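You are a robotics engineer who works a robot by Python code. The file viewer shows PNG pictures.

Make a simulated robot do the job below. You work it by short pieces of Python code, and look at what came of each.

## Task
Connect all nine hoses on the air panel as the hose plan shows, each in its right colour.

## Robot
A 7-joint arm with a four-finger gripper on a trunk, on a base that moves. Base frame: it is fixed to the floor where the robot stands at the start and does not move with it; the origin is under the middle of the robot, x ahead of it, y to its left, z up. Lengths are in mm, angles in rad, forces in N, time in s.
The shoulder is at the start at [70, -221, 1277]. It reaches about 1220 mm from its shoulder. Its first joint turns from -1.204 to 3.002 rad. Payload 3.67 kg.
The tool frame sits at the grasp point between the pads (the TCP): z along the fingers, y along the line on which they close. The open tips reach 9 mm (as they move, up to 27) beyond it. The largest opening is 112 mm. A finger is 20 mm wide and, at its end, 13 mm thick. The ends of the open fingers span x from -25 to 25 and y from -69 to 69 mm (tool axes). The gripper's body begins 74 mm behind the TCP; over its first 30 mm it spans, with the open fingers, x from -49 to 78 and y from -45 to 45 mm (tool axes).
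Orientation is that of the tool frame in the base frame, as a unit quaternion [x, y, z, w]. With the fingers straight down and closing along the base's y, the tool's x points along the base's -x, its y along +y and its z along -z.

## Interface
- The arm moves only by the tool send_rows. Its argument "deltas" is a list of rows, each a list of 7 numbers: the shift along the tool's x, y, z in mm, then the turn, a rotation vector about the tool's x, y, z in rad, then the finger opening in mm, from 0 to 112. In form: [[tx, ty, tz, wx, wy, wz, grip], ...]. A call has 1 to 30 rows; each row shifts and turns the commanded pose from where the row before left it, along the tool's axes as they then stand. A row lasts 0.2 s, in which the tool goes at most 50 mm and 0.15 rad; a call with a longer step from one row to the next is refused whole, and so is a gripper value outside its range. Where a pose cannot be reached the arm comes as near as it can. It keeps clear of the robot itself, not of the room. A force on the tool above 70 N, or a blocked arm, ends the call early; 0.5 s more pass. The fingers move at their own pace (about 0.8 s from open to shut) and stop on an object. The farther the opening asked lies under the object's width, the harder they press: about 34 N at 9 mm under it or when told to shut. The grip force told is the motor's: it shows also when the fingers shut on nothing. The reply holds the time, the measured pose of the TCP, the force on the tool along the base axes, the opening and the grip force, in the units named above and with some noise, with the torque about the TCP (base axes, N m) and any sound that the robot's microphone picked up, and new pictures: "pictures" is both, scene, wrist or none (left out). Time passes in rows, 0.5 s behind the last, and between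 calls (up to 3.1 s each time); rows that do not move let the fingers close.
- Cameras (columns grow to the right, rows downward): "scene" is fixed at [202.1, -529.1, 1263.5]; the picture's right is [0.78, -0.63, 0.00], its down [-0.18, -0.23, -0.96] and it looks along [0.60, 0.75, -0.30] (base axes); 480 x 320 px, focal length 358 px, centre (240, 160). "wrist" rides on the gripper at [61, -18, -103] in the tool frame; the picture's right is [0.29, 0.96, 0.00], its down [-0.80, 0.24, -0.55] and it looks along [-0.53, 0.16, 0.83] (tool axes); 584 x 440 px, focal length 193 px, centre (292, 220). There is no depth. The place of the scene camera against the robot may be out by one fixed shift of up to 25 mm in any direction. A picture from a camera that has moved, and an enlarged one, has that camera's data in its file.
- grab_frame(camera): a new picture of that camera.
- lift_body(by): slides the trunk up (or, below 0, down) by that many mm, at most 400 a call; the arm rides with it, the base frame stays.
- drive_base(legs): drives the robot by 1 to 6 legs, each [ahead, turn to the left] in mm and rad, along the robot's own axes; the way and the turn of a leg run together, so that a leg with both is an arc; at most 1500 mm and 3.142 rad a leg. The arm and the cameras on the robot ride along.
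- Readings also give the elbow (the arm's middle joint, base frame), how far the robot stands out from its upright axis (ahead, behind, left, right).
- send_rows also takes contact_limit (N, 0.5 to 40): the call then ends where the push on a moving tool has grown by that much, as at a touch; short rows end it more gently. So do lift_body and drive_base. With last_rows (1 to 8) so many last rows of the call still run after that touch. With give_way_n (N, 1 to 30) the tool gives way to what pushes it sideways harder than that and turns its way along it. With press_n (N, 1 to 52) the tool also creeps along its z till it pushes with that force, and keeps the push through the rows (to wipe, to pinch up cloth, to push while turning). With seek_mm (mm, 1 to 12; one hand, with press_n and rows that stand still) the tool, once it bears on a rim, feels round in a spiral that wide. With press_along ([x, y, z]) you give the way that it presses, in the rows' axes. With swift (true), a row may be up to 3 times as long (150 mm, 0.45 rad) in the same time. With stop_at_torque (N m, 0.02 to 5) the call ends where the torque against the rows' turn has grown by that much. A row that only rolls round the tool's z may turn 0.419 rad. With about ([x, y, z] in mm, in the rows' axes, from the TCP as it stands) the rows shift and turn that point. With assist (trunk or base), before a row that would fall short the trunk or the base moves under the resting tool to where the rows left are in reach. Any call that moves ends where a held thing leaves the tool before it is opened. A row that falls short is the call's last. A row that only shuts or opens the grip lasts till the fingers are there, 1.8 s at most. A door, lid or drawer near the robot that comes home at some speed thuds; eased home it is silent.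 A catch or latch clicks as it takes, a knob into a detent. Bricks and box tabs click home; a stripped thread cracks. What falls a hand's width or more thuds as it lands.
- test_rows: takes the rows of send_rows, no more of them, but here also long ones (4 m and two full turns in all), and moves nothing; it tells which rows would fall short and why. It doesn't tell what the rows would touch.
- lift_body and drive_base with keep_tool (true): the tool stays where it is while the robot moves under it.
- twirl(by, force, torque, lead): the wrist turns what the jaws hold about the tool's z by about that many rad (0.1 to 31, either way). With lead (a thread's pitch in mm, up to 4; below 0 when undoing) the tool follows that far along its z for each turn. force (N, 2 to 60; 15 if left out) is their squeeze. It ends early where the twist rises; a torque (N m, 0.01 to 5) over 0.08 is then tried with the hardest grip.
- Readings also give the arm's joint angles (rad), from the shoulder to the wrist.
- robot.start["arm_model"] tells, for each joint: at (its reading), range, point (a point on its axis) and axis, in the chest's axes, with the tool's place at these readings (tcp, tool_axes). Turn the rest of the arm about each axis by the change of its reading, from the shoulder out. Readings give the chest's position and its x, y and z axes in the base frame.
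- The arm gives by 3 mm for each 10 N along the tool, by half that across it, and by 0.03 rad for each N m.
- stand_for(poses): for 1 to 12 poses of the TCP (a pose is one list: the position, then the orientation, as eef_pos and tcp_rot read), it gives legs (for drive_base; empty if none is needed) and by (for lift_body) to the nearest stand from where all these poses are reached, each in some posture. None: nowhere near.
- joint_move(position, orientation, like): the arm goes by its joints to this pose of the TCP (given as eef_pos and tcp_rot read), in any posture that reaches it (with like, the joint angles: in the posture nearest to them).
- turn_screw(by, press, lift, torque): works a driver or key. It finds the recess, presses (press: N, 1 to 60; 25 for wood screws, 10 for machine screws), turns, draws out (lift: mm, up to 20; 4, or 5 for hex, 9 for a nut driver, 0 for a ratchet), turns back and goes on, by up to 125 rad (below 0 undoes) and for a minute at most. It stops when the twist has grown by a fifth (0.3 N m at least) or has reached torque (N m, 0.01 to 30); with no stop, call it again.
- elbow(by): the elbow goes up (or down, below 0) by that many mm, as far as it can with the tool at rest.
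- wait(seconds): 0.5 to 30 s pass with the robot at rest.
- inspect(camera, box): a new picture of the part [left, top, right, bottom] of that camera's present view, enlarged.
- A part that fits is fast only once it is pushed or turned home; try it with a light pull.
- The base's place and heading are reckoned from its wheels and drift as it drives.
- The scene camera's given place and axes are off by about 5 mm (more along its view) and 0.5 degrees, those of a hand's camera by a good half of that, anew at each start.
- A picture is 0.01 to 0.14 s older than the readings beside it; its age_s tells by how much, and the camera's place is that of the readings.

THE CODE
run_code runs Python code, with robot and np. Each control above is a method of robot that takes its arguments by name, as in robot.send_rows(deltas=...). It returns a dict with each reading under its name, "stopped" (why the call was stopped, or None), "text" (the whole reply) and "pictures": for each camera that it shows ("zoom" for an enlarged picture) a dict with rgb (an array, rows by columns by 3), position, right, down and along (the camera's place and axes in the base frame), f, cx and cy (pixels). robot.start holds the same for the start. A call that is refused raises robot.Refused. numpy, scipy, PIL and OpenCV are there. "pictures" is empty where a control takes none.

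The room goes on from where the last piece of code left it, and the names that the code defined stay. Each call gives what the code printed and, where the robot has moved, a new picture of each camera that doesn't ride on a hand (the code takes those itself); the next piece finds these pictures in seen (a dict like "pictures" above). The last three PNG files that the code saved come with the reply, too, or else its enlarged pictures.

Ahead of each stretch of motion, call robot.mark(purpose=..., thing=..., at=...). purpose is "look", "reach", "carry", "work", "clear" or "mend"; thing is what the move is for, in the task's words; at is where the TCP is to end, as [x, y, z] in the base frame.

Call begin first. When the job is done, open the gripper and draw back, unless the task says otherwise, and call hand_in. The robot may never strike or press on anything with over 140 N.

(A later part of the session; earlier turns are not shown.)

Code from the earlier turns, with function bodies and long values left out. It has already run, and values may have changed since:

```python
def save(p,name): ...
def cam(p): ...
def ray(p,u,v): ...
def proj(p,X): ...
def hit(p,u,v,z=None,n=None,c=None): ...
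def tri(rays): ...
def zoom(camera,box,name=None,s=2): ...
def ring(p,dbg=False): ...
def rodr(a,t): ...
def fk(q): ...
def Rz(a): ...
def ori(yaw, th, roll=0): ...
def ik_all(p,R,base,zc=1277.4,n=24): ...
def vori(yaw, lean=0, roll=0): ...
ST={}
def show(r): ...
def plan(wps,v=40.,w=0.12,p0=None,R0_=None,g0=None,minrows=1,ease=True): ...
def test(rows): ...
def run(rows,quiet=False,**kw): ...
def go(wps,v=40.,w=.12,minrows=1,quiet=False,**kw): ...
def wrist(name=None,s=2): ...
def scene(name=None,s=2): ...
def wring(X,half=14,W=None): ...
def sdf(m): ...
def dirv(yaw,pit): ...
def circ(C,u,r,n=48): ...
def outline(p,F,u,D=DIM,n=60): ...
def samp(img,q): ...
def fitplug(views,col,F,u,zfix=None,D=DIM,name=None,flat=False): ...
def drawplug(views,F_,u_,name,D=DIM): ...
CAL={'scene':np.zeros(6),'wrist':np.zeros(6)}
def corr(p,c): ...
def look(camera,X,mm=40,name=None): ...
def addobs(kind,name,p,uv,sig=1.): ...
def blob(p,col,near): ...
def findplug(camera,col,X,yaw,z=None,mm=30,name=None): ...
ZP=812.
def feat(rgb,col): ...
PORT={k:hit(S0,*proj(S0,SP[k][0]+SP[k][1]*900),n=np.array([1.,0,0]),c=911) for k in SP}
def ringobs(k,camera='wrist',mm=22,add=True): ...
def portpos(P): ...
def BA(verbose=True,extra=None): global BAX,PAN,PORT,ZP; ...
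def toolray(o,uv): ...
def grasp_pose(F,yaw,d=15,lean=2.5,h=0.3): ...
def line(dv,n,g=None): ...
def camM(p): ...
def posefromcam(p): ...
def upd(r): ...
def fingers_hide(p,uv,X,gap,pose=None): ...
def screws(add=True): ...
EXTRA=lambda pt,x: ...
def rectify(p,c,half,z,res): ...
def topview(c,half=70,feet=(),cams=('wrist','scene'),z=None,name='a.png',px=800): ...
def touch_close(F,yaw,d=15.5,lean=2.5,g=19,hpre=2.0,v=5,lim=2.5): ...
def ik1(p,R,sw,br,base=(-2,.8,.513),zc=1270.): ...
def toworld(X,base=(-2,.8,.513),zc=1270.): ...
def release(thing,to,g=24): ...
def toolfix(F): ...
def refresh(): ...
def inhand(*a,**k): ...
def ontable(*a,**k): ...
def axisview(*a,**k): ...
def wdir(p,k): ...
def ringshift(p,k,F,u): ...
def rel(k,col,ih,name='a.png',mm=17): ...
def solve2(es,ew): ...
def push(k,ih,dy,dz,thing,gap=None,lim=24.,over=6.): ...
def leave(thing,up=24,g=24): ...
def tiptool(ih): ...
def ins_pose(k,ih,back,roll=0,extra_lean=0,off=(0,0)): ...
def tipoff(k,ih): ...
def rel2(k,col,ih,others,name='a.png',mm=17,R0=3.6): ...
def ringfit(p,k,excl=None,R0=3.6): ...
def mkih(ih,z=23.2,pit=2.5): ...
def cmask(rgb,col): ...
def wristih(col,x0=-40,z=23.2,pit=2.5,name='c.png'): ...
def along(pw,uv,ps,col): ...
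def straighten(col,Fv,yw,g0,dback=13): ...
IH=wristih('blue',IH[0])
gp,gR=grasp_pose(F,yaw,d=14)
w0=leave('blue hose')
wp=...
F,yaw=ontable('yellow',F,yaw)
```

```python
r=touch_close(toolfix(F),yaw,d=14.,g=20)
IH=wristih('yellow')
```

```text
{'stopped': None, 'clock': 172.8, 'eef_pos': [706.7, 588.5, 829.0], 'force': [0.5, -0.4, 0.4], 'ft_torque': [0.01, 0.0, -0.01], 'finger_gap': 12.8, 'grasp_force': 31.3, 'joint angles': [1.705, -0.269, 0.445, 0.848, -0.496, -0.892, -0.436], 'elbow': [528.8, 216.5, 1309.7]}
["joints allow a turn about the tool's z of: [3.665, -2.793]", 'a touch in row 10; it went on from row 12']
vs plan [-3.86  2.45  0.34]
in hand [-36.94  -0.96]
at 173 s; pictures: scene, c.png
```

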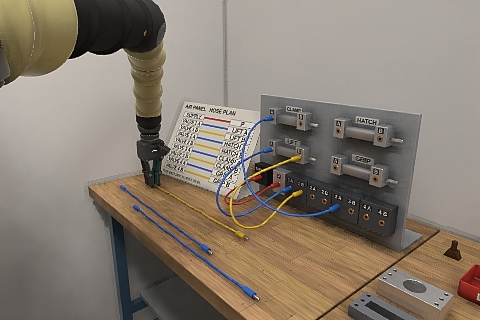

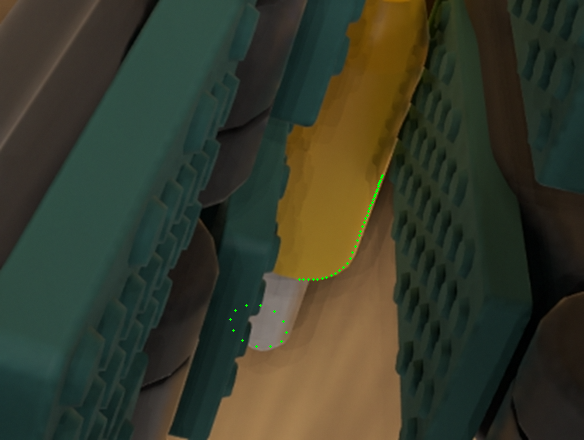

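```python
p0=ST['p'].copy()
wp=[(p0+[0,-8,50],None,None),((708,510,1050),vori(88,2.5),None),((700,440,1250),vori(75,2.5),None),((690,400,1355),vori(55,2.5),None),((690,250,1365),vori(20,2.5),None),((705,30,1365),vori(5,2.5),None),((790,-115,1355),vori(5,2.5),None)]
rows=plan(wp,v=40);print(len(rows));print(robot.test_rows(deltas=rows[:30])['text'])
for w in wp[1:]: print(ik1(np.array(w[0],float),w[1],0,-1).round(2))
```

```text
31
every row is in reach
[ 2.21 -0.3   0.22  1.26  0.03 -0.88 -0.67]
[ 2.51 -0.2   0.26  1.38  0.02 -1.06 -0.48]
[ 2.64 -0.15  0.27  1.39  0.01 -1.19 -0.15]
[ 2.82 -0.05  0.15  1.67 -0.02 -1.1   0.33]
[ 2.98  0.03 -0.17  1.9  -0.01 -1.04  0.26]
[ 2.9   0.11 -0.43  1.78  0.   -1.05 -0.02]
at 173 s; pictures: scene
```

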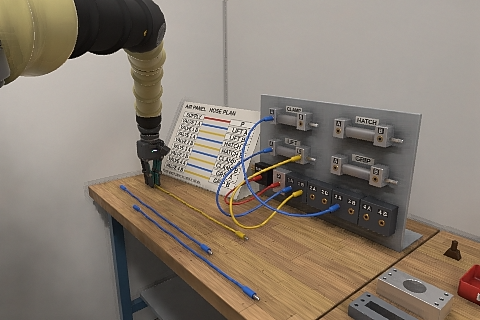

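```python
robot.mark(purpose='carry',thing='yellow hose for 3B - CLAMP B',at=[690,400,1355])
r=go(wp[:4],v=40);scene('s.png')
```

```text
{'stopped': None, 'clock': 176.5, 'eef_pos': [692.4, 400.3, 1354.2], 'force': [-0.2, -0.2, 0.6], 'ft_torque': [0.02, -0.01, 0.01], 'finger_gap': 13.1, 'grasp_force': 31.3, 'joint angles': [2.587, -0.024, 0.445, 1.396, -0.225, -1.196, 0.014], 'elbow': [419.1, 11.4, 1700.1]}
["joints allow a turn about the tool's z of: [1.222, -3.491]"]
pos err [1.12 1.44 0.48] rot err [-0.21  0.06  0.23]
at 177 s; pictures: scene, s.png
```

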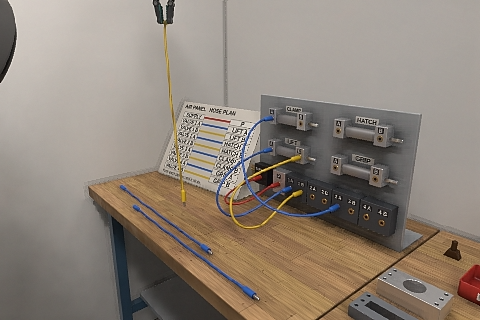

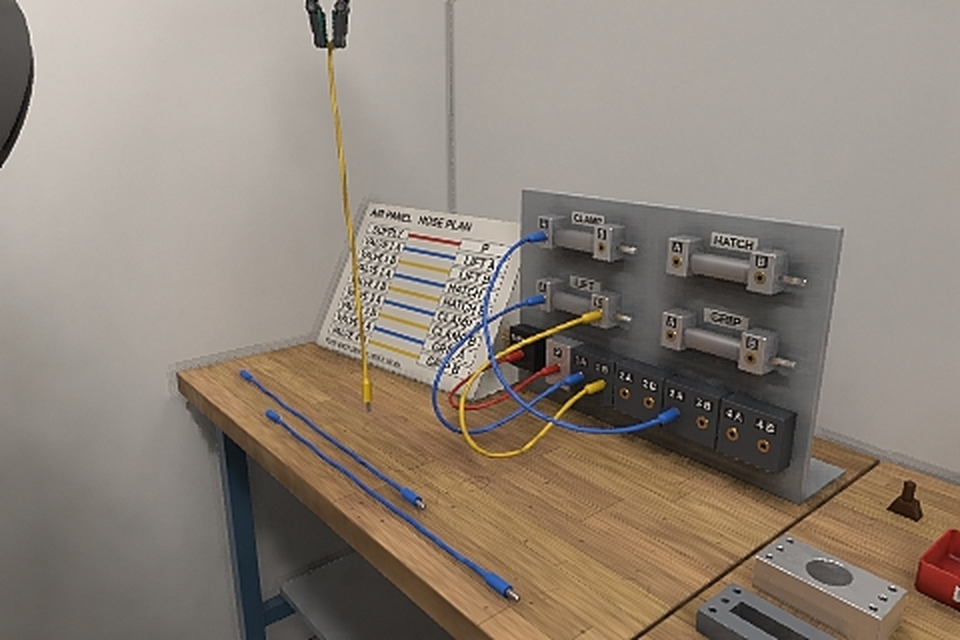

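```python
pw=wrist('w.png',3);print(pw['position'],pw['along'])
HIGH1=corr(pw,CAL['wrist'])
```

```text
[ 668.3  336.8 1455.8] [ 0.19  0.55 -0.81]
at 180 s; pictures: w.png
```

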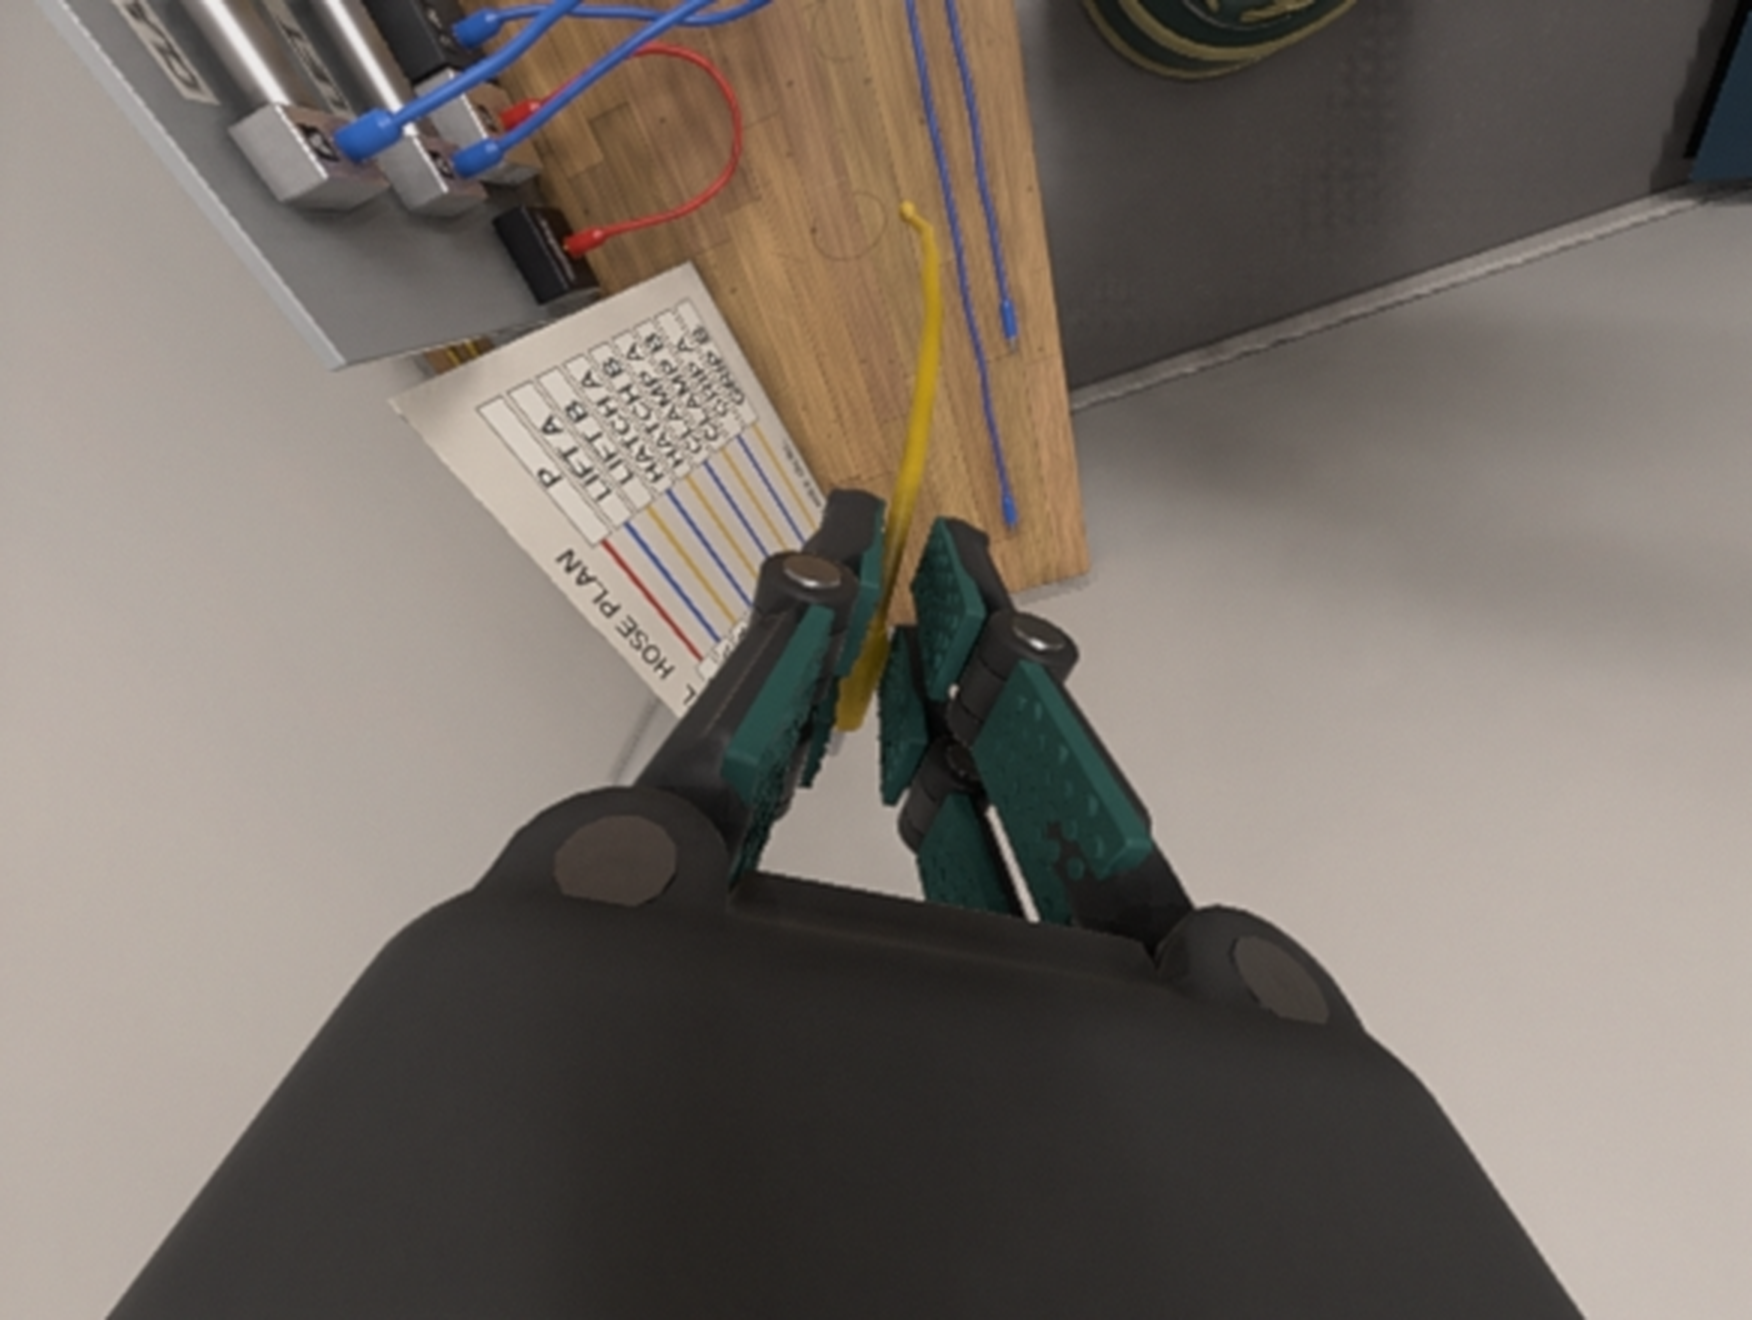

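```python
pz=corr(zoom('wrist',[132,103,172,133],'z.png'),CAL['wrist']);print(pz['rgb'].shape)
for uv in[(448/3,355/3),(470/3,347/3),(432/3,350/3)]: print(hit(HIGH1,*uv,803))
```

```text
(440, 584, 3)
[1122.07  282.69  803.  ]
[1095.42  283.69  803.  ]
[1134.4   273.93  803.  ]
at 181 s; pictures: z.png
```

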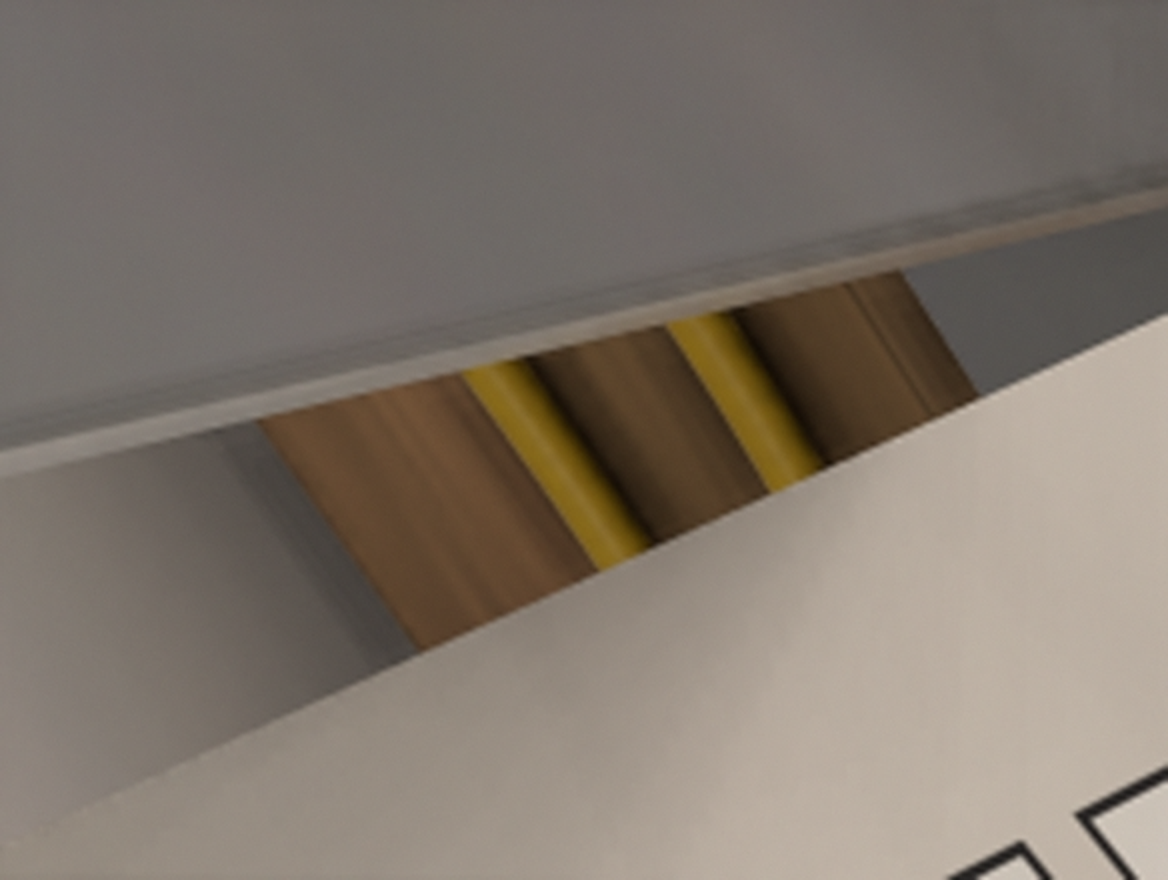

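```python
for nm,uv,z in[('edge',(130,209),800.6),('edge',(212,325),800.6),('Y1',(247,183),803.6),('Y1',(313,279),803.6),('Y2',(350,158),803.6),('Y2',(399,239),803.6),('foot',(450,135),800.6)]: print(nm,hit(pz,*uv,z))
robot.mark(purpose='carry',thing='yellow hose for 3B - CLAMP B',at=[790,-115,1355])
r=go(wp[4:],v=40);pw=wrist('w.png',2);HIGH2=corr(pw,CAL['wrist']);scene('s.png')
```

```text
edge [1146.43  272.09  800.6 ]
edge [1146.12  295.48  800.6 ]
Y1 [1117.25  276.03  803.6 ]
Y1 [1116.91  295.06  803.6 ]
Y2 [1093.46  278.91  803.6 ]
Y2 [1094.16  294.44  803.6 ]
foot [1072.6   281.63  800.6 ]
{'stopped': None, 'clock': 186.5, 'eef_pos': [789.0, -118.2, 1355.7], 'force': [-0.4, 0.8, -0.5], 'ft_torque': [-0.02, -0.02, -0.01], 'finger_gap': 13.1, 'grasp_force': 31.7, 'joint angles': [2.848, 1.047, 0.525, 1.794, -1.079, -1.597, 0.869], 'elbow': [483.8, -492.3, 1530.4]}
["joints allow a turn about the tool's z of: [2.094, -3.84]"]
pos err [ 0.78 -2.3  -1.33] rot err [-0.1  -0.15  0.09]
at 187 s; pictures: scene, w.png, s.png
```

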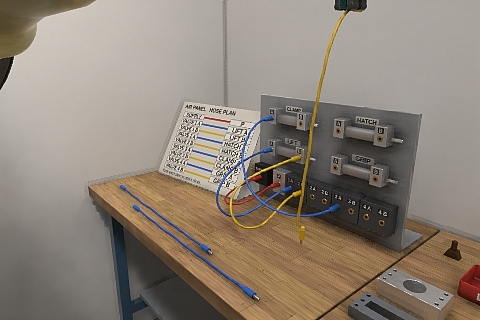

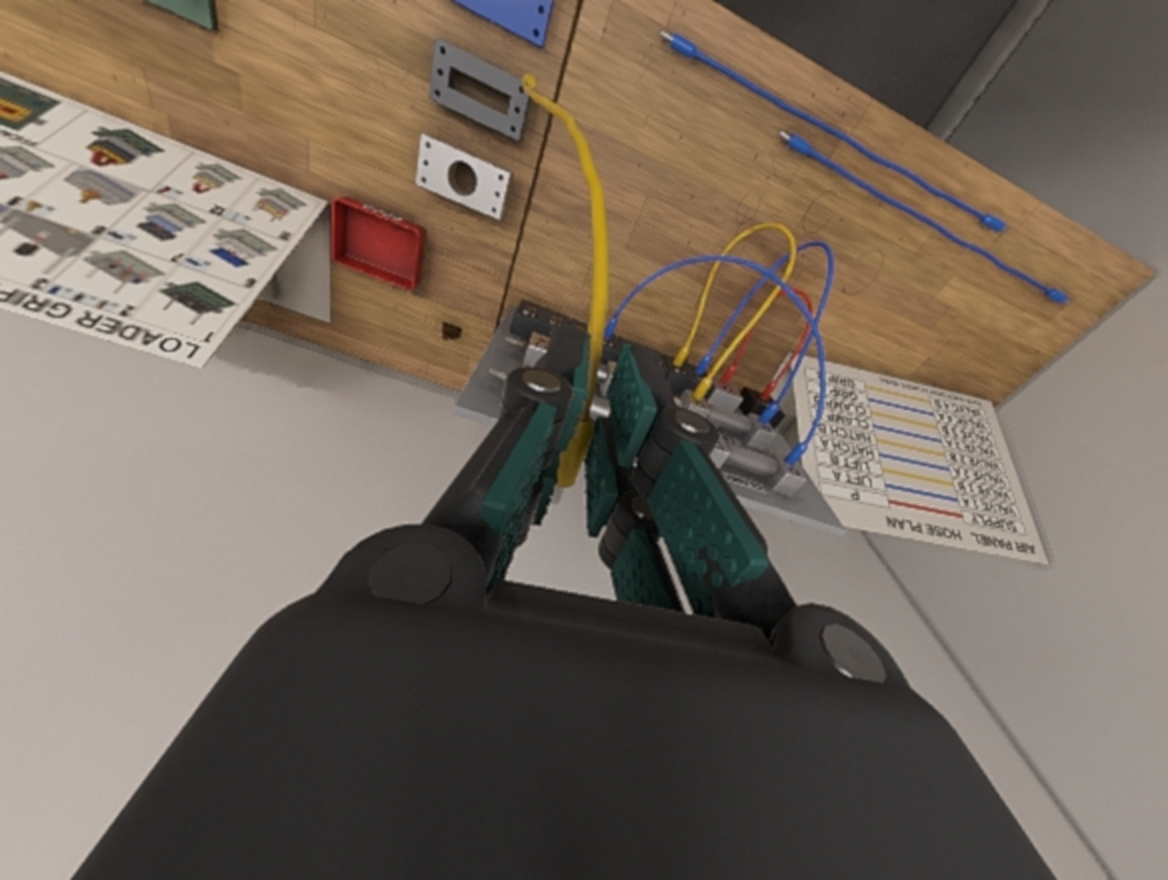

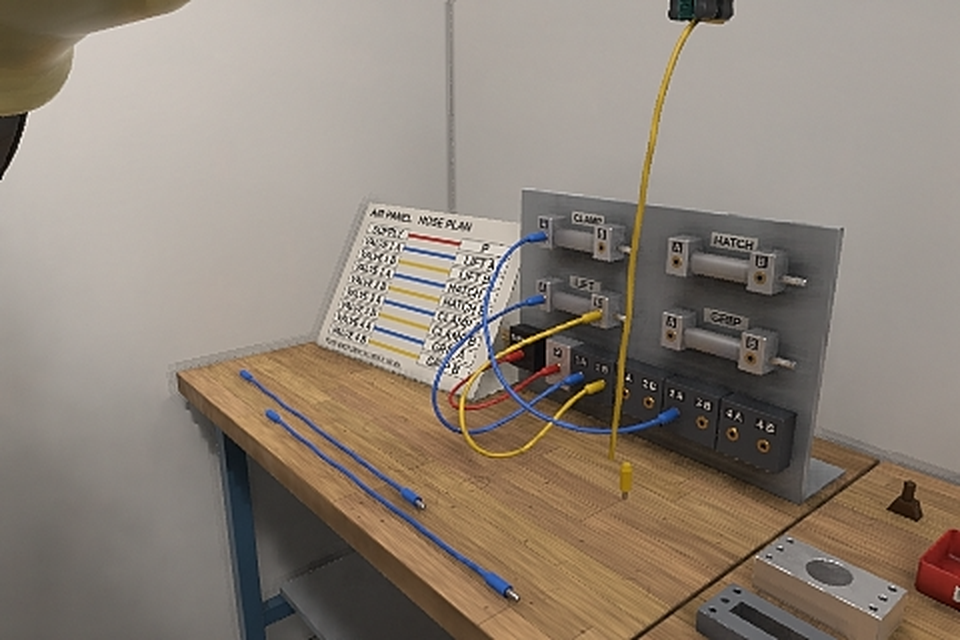

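```python
for i in range(4):
    pw=corr(robot.grab_frame(camera='wrist')['pictures']['wrist'],CAL['wrist'])
    ps=corr(robot.grab_frame(camera='scene')['pictures']['scene'],CAL['scene'])
    m=cmask(ps['rgb'],'yellow');m=np.array(m)>0;m[:222]=0;m[:,:280]=0;yy,xx=np.nonzero(m);k=yy>yy.max()-12
    m2=np.array(cmask(pw['rgb'],'yellow'))>0;m2[100:]=0;y2,x2=np.nonzero(m2);k2=y2<y2.min()+6
    print(xx[k].mean(),yy[k].mean(),x2[k2].mean(),y2[k2].mean(),tri([ray(ps,xx[k].mean(),yy[k].mean()),ray(pw,x2[k2].mean(),y2[k2].mean())]))
scene('s.png');wrist('w.png')
```

```text
280.4166666666667 224.58333333333334 329.1904761904762 85.66666666666667 (array([699.24, -60.64, 902.48]), [7.490769952710665, 7.490769952710656])
286.83098591549293 250.28169014084506 326.0 66.0 (array([673.96, -89.91, 866.51]), [3.8535126510422377, 3.8535126510422235])
312.88 260.9866666666667 308.35 75.6 (array([ 708.37, -124.59,  845.57]), [8.865927927713422, 8.865927927713521])
342.7866666666667 263.3066666666667 296.85 78.55 (array([ 732.15, -161.82,  851.95]), [23.400273544955926, 23.400273544956118])
at 191 s; pictures: s.png, w.png
```

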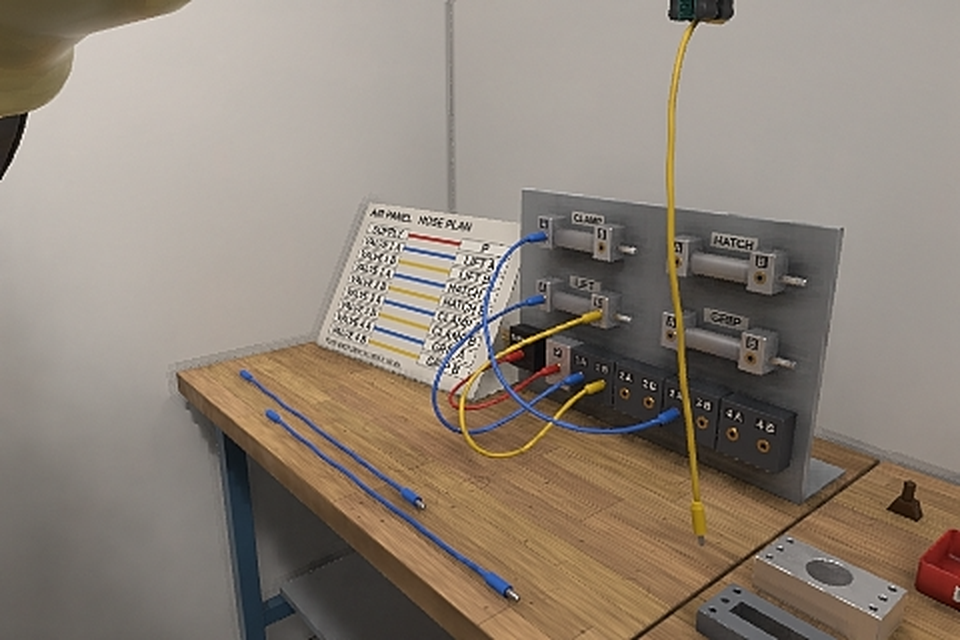

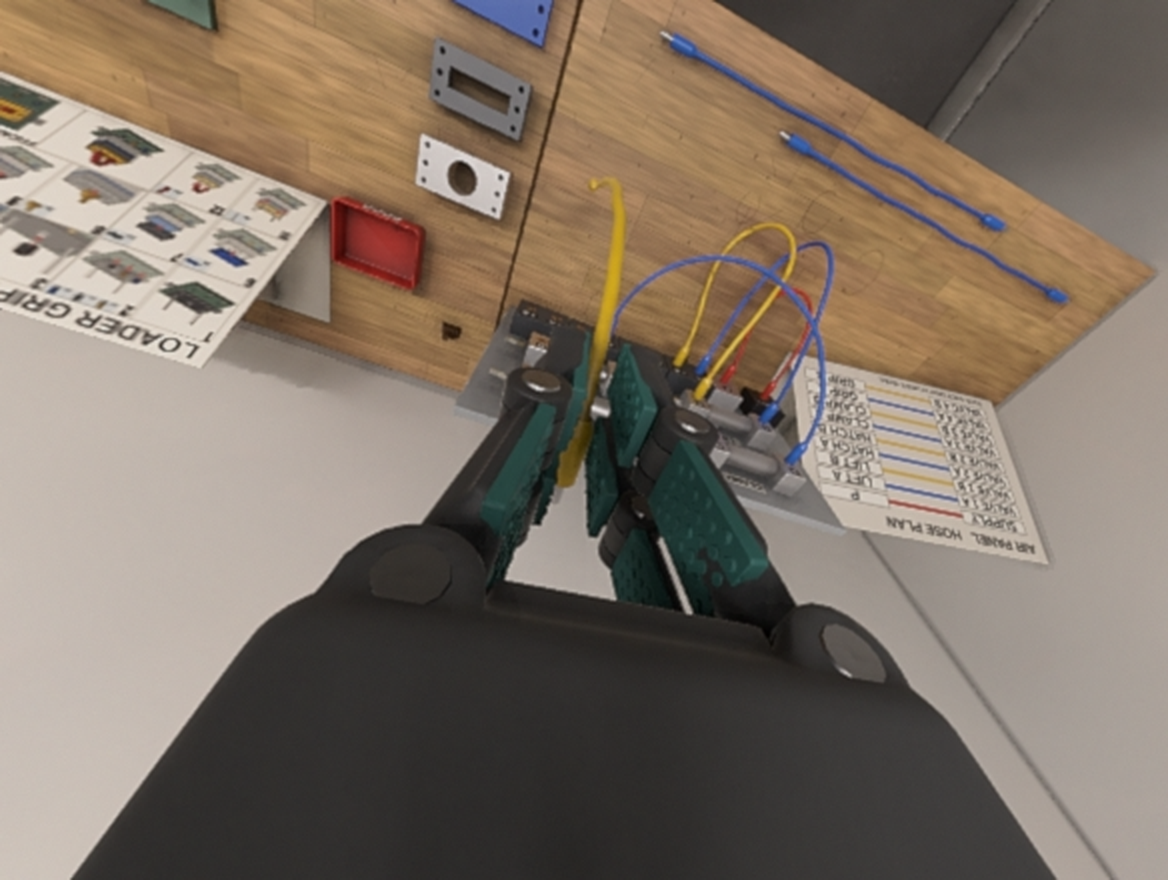

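```python
def watch(col,n=10):
    out=[]
    for i in range(n):
        r_=robot.grab_frame(camera='scene');ps=r_['pictures']['scene']
        m=np.array(cmask(ps['rgb'],col))>0;m[:234]=0;m[:,:270]=0;yy,xx=np.nonzero(m)
        if len(yy): k=yy>yy.max()-12;out.append((r_.get('clock'),round(xx[k].mean()),round(yy[k].mean())))
    print(out)
watch('yellow',12)
```

```text
[(None, 336, 257), (None, 335, 256), (None, 335, 257), (None, 334, 257), (None, 333, 256), (None, 332, 256), (None, 332, 256), (None, 331, 256), (None, 330, 256), (None, 330, 256), (None, 329, 256), (None, 328, 256)]
at 195 s; pictures: none, as the robot has not moved
```

```python
watch('yellow',12)
pw=corr(robot.grab_frame(camera='wrist')['pictures']['wrist'],CAL['wrist'])
ps=corr(robot.grab_frame(camera='scene')['pictures']['scene'],CAL['scene'])
m=cmask(ps['rgb'],'yellow');m=np.array(m)>0;m[:234]=0;m[:,:280]=0;yy,xx=np.nonzero(m);k=yy>yy.max()-12
m2=np.array(cmask(pw['rgb'],'yellow'))>0;m2[100:]=0;y2,x2=np.nonzero(m2);k2=y2<y2.min()+6
print(xx[k].mean(),yy[k].mean(),x2[k2].mean(),y2[k2].mean(),tri([ray(ps,xx[k].mean(),yy[k].mean()),ray(pw,x2[k2].mean(),y2[k2].mean())]))
IH=wristih('yellow')
pp,RR=ins_pose('CB',IH,26,roll=-10);print(pp)
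```

```text
[(None, 314, 252), (None, 314, 252), (None, 314, 252), (None, 314, 252), (None, 314, 252), (None, 313, 252), (None, 314, 252), (None, 313, 252), (None, 314, 252), (None, 314, 252), (None, 314, 252), (None, 314, 252)]
313.5 252.34285714285716 309.8 88.7 (array([ 731.12, -108.78,  849.18]), [7.551293839232533, 7.551293839232576])
in hand [-37.18  -1.76]
[ 855.72  103.03 1091.22]
at 199 s; pictures: c.png
```

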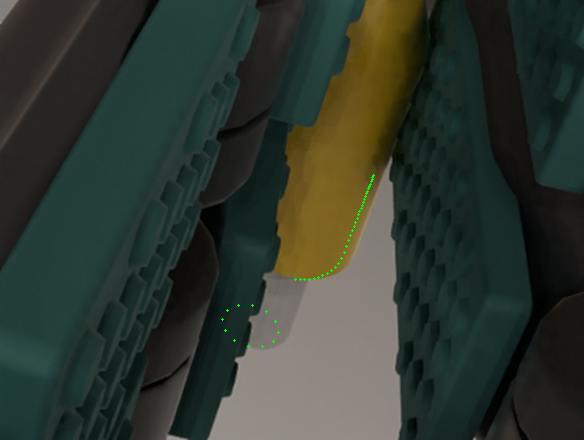

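```python
IH=np.array([-37.1,23.2,2.5,-0.6,0,0,0]);pp,RR=ins_pose('CB',IH,26,roll=-10)
wp=[((787,-100,1318),vori(4,2.5),None),((778,-35,1250),vori(3,2.5,-3),None),((790,45,1170),vori(2,2.5,-7),None),(pp+[-28,-3,12],RR,None),(pp,RR,None)]
rows=plan(wp,v=28);test(rows)
robot.mark(purpose='carry',thing='yellow hose plug to CLAMP B',at=pp.round().tolist())
r=go(wp,v=28);scene('s.png');wrist('w.png')
e=rel2('CB','yellow',IH,['HA','GA','HB'],R0=5)
```

```text
every row is in reach
{'stopped': None, 'clock': 202.8, 'eef_pos': [856.7, 104.1, 1093.8], 'force': [0.1, -0.4, 0.7], 'ft_torque': [-0.03, -0.04, 0.02], 'finger_gap': 12.8, 'grasp_force': 31.4, 'joint angles': [2.232, 0.62, 0.607, 1.625, -1.129, -1.215, 1.147], 'elbow': [623.6, -231.6, 1521.8]}
["joints allow a turn about the tool's z of: [2.967, -4.189]"]
pos err [2.24 1.81 1.39] rot err [ 0.23 -0.26 -0.21]
 ring CB [1.   0.55] 7.5 
 ring HA [1.8  0.35] 13.2 
 ring GA [1.5 0.9] 13.8 
 ring HB [2.8 0.5] 12.8 
 panel shift [ 0.83  1.05 -0.98] sd [0.12 0.12 0.12] res 2.2
  scene px/mm 11.7 predicted off 2.67
  wrist px/mm 18.3 predicted off 0.57
stem off [-9.51  0.53  2.59] model [-9.35  1.69  2.12]
at 203 s; pictures: scene, s.png, w.png, a.png
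```

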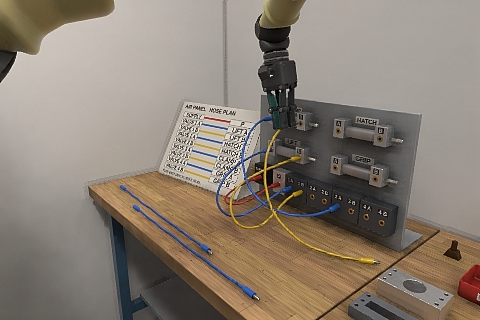

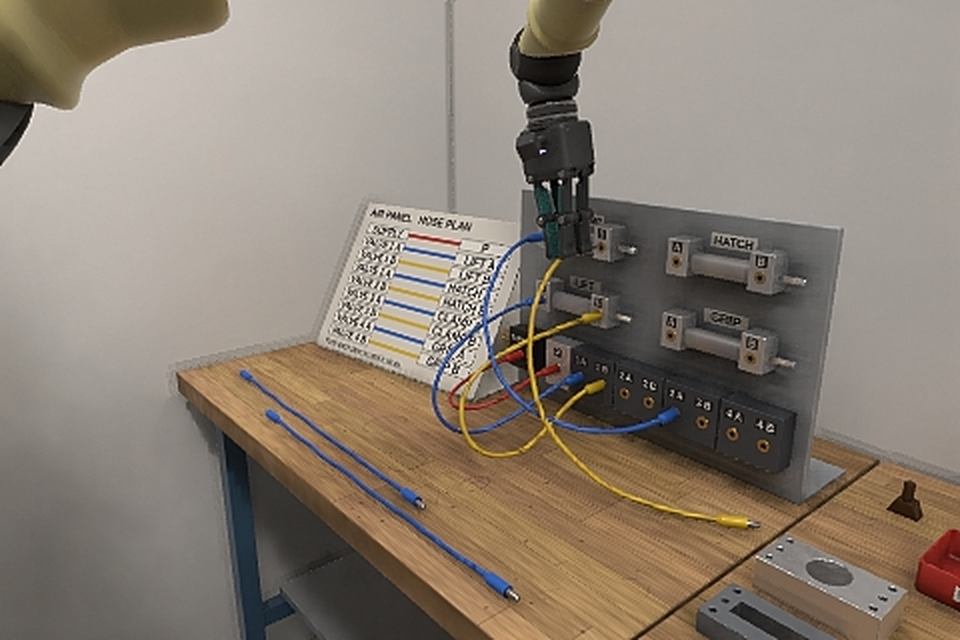

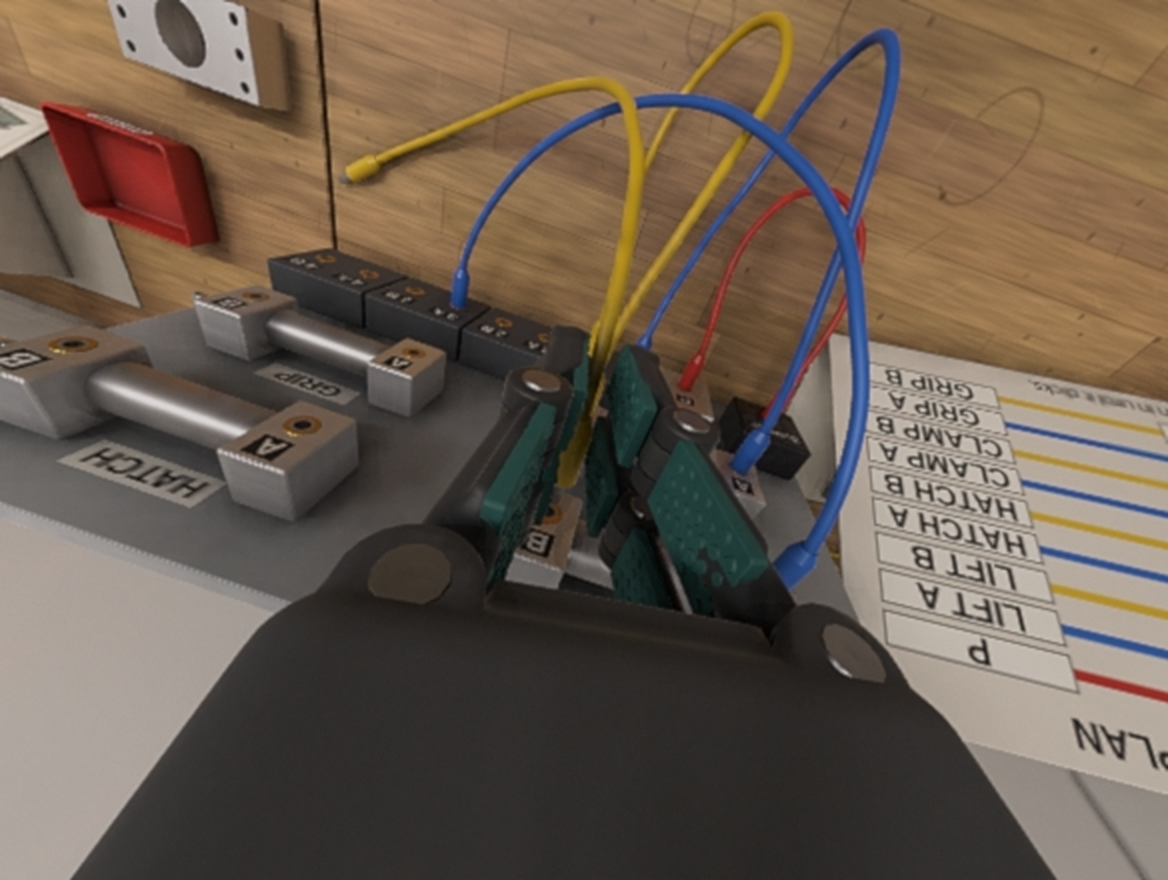

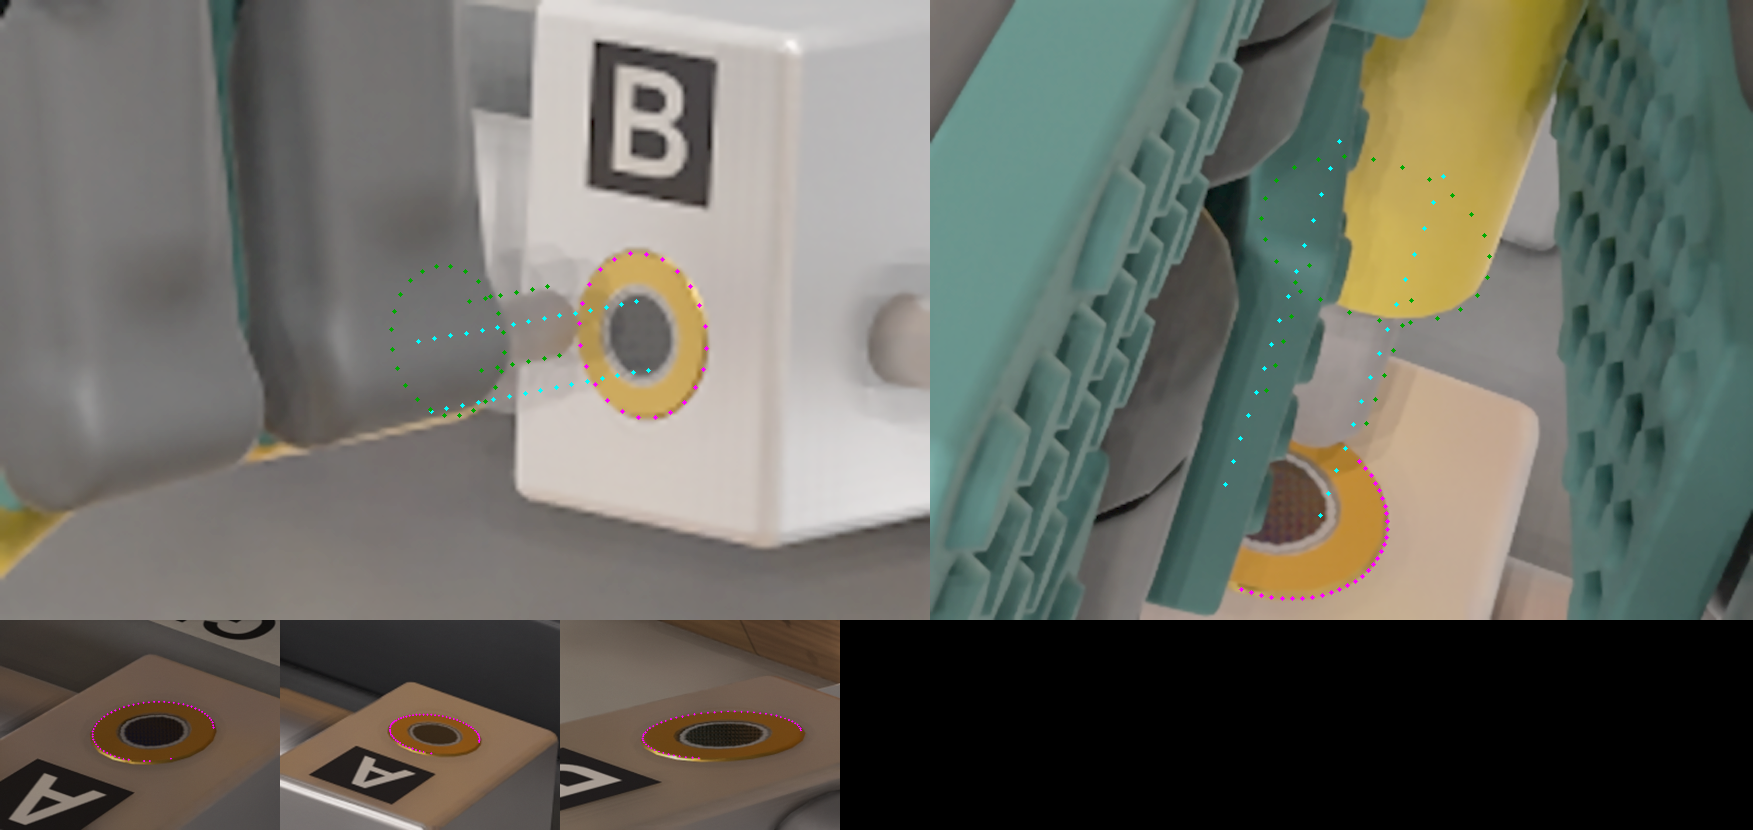

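```python
r=push('CB',IH,-0.5,-2.45,'yellow hose plug into CLAMP B',gap=9.5,over=5.5)
look('scene',PORT['CB']-[10,0,0],30,'a.png')
```

```text
entered [4.76 0.05 0.18] moved [14.11 -1.64 -1.94] [-3.2, -0.7, 1.8] None
{'stopped': None, 'clock': 205.9, 'eef_pos': [881.0, 102.8, 1091.8], 'force': [-15.1, -2.0, -0.2], 'ft_torque': [-0.01, 0.27, -0.18], 'finger_gap': 12.8, 'grasp_force': 31.3, 'joint angles': [2.194, 0.609, 0.62, 1.543, -1.112, -1.236, 1.091], 'elbow': [635.1, -223.0, 1510.6]}
["joints allow a turn about the tool's z of: [2.967, -4.189]", 'heard: snap']
tip-port [14.67  0.49 -0.34]
at 206 s; pictures: scene, a.png
```

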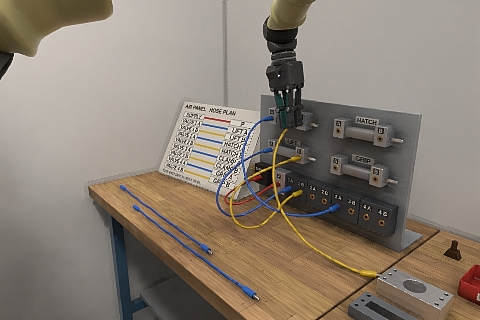

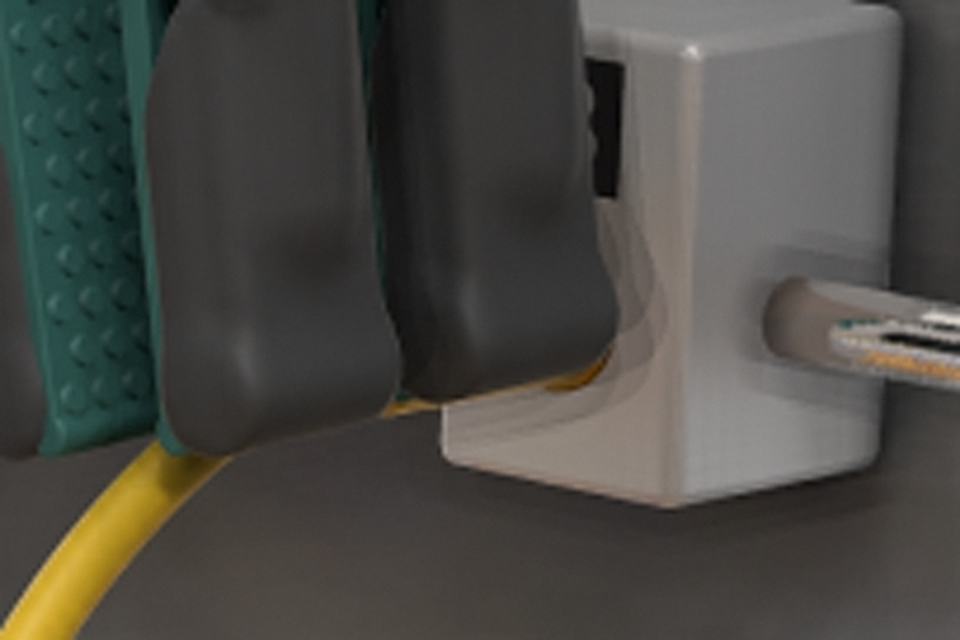

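```python
w0=leave('yellow hose at CLAMP B')
ps=corr(scene('s.png'),CAL['scene'])
m=np.array(cmask(ps['rgb'],'yellow'))>0;m[:250]=0;m[:,:355]=0;yy,xx=np.nonzero(m);k=xx>xx.max()-10
X=hit(ps,xx[k].mean(),yy[k].mean(),ZP);print(X)
look('scene',X,70,'a.png');look('wrist',X,90,'b.png')
```

```text
[ 816.05 -201.94  807.  ]
at 207 s; pictures: scene, s.png, a.png, b.png
```

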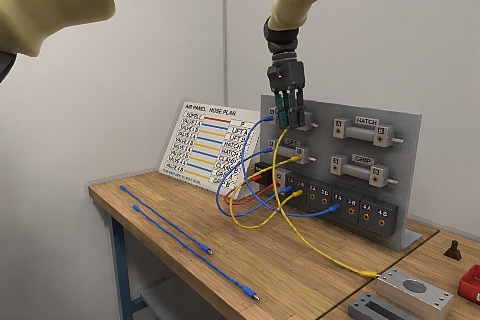

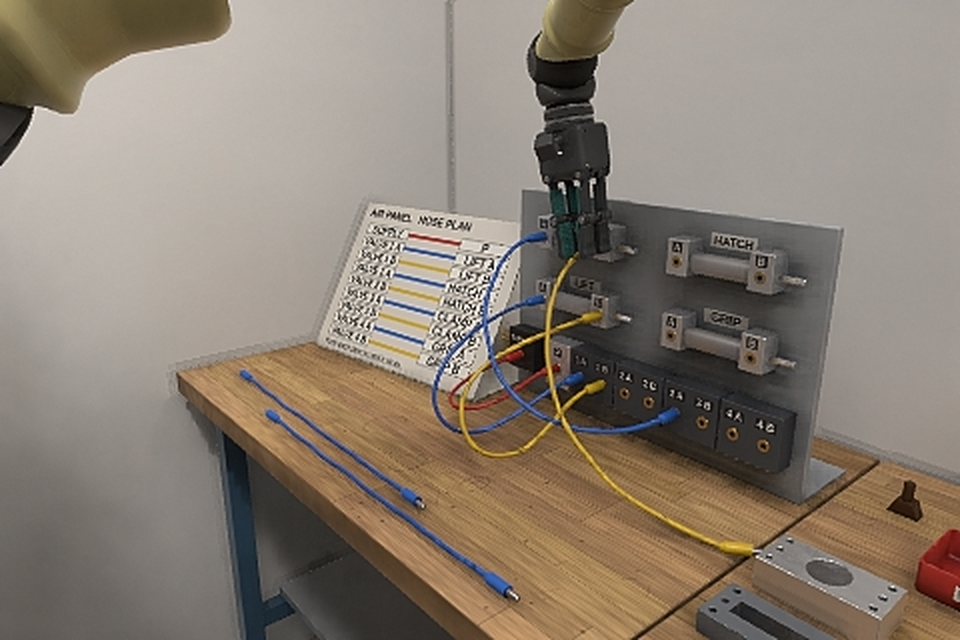

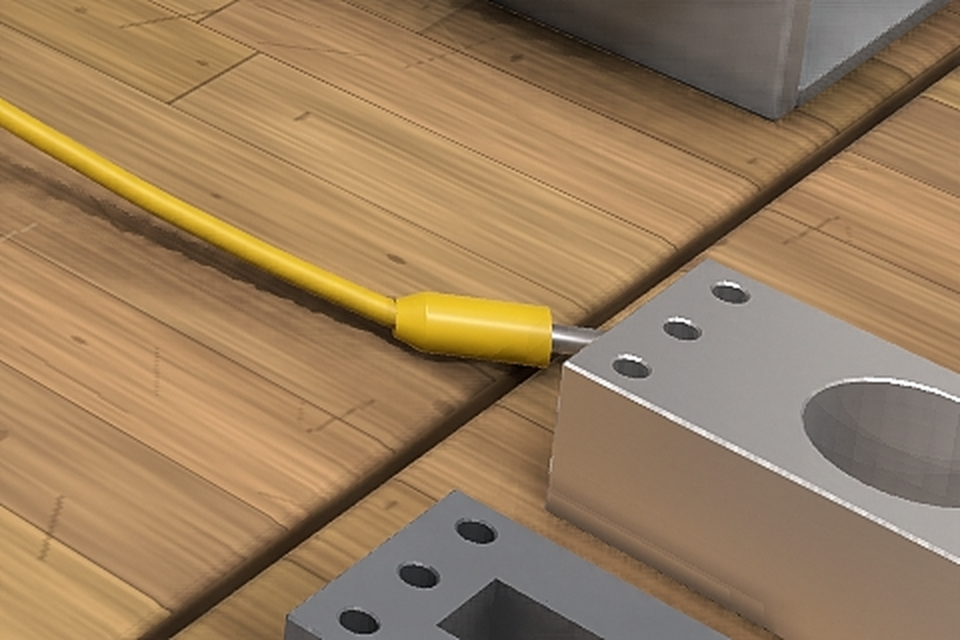

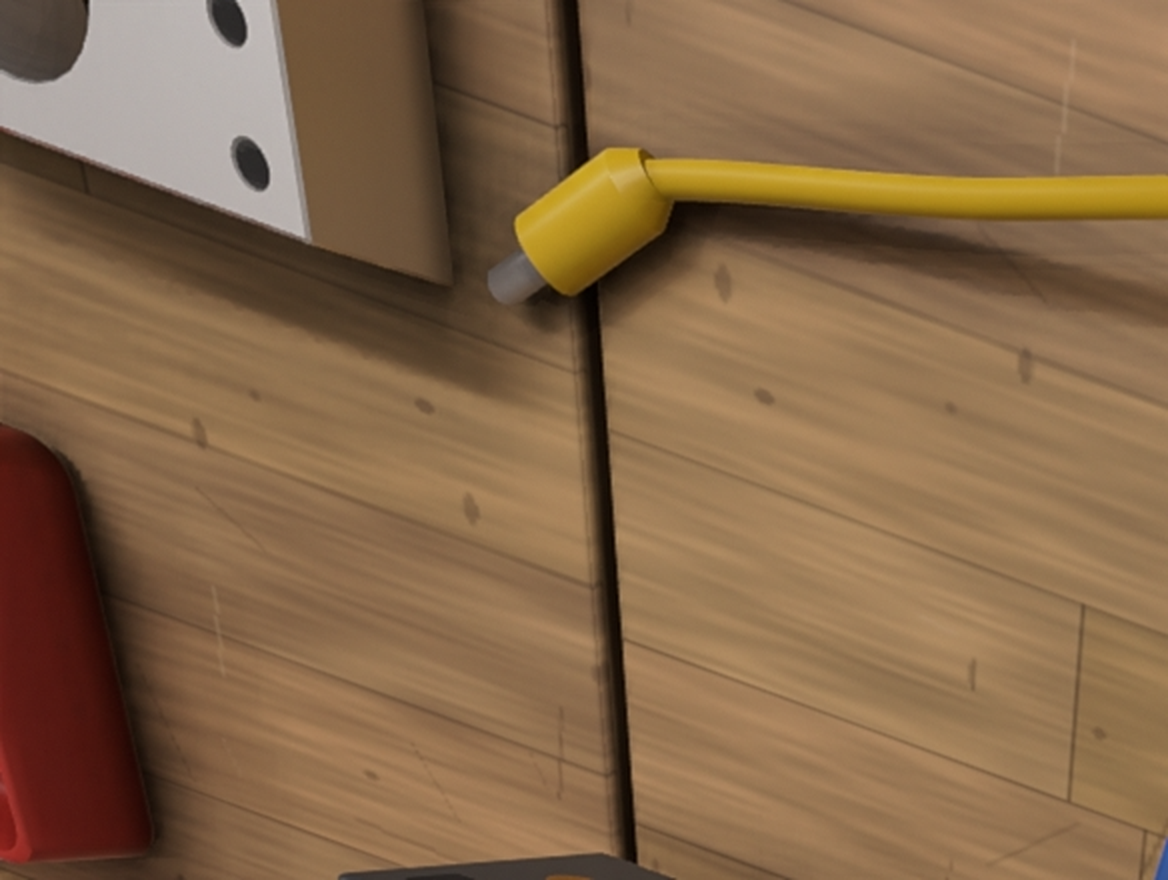

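```python
Fq,u,q,p=findplug('scene','yellow',X+[5,-6,0],-55);print(Fq,np.degrees(np.arctan2(u[1],u[0])),q)
F,yaw=ontable('yellow',Fq,np.degrees(np.arctan2(u[1],u[0])),cams=('wrist','scene'));print(F,yaw)
```

```text
[ 822.6  -213.16  807.  ] -52.42621847710065 0.85
plug [ 824.19 -211.84  807.  ] yaw -52.4 pitch 0.0 q 0.52 [111, 113] tool [  78.78 -259.35  329.76]
[ 824.19 -211.84  807.  ] -52.4221111752137
at 207 s; pictures: b.png
```

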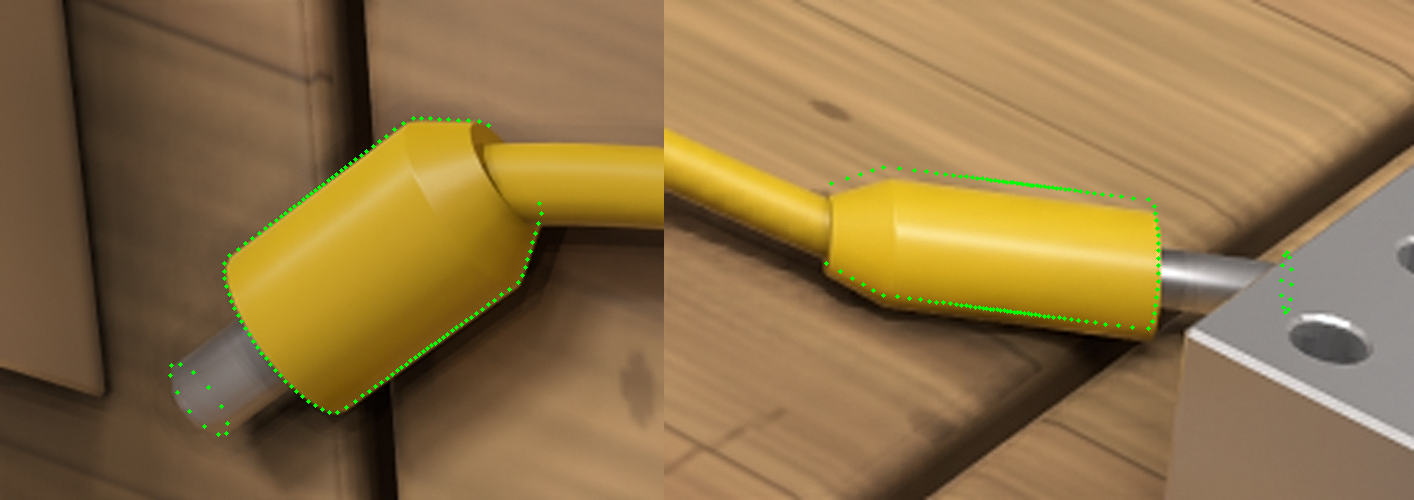

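```python
gp,gR=grasp_pose(F,yaw,d=15.5);gp2,gR2=grasp_pose(F,yaw-12,d=5)
topview((810,-190),75,feet=[(gp,gR,20)])
```

```text
at 207 s; pictures: a.png
```

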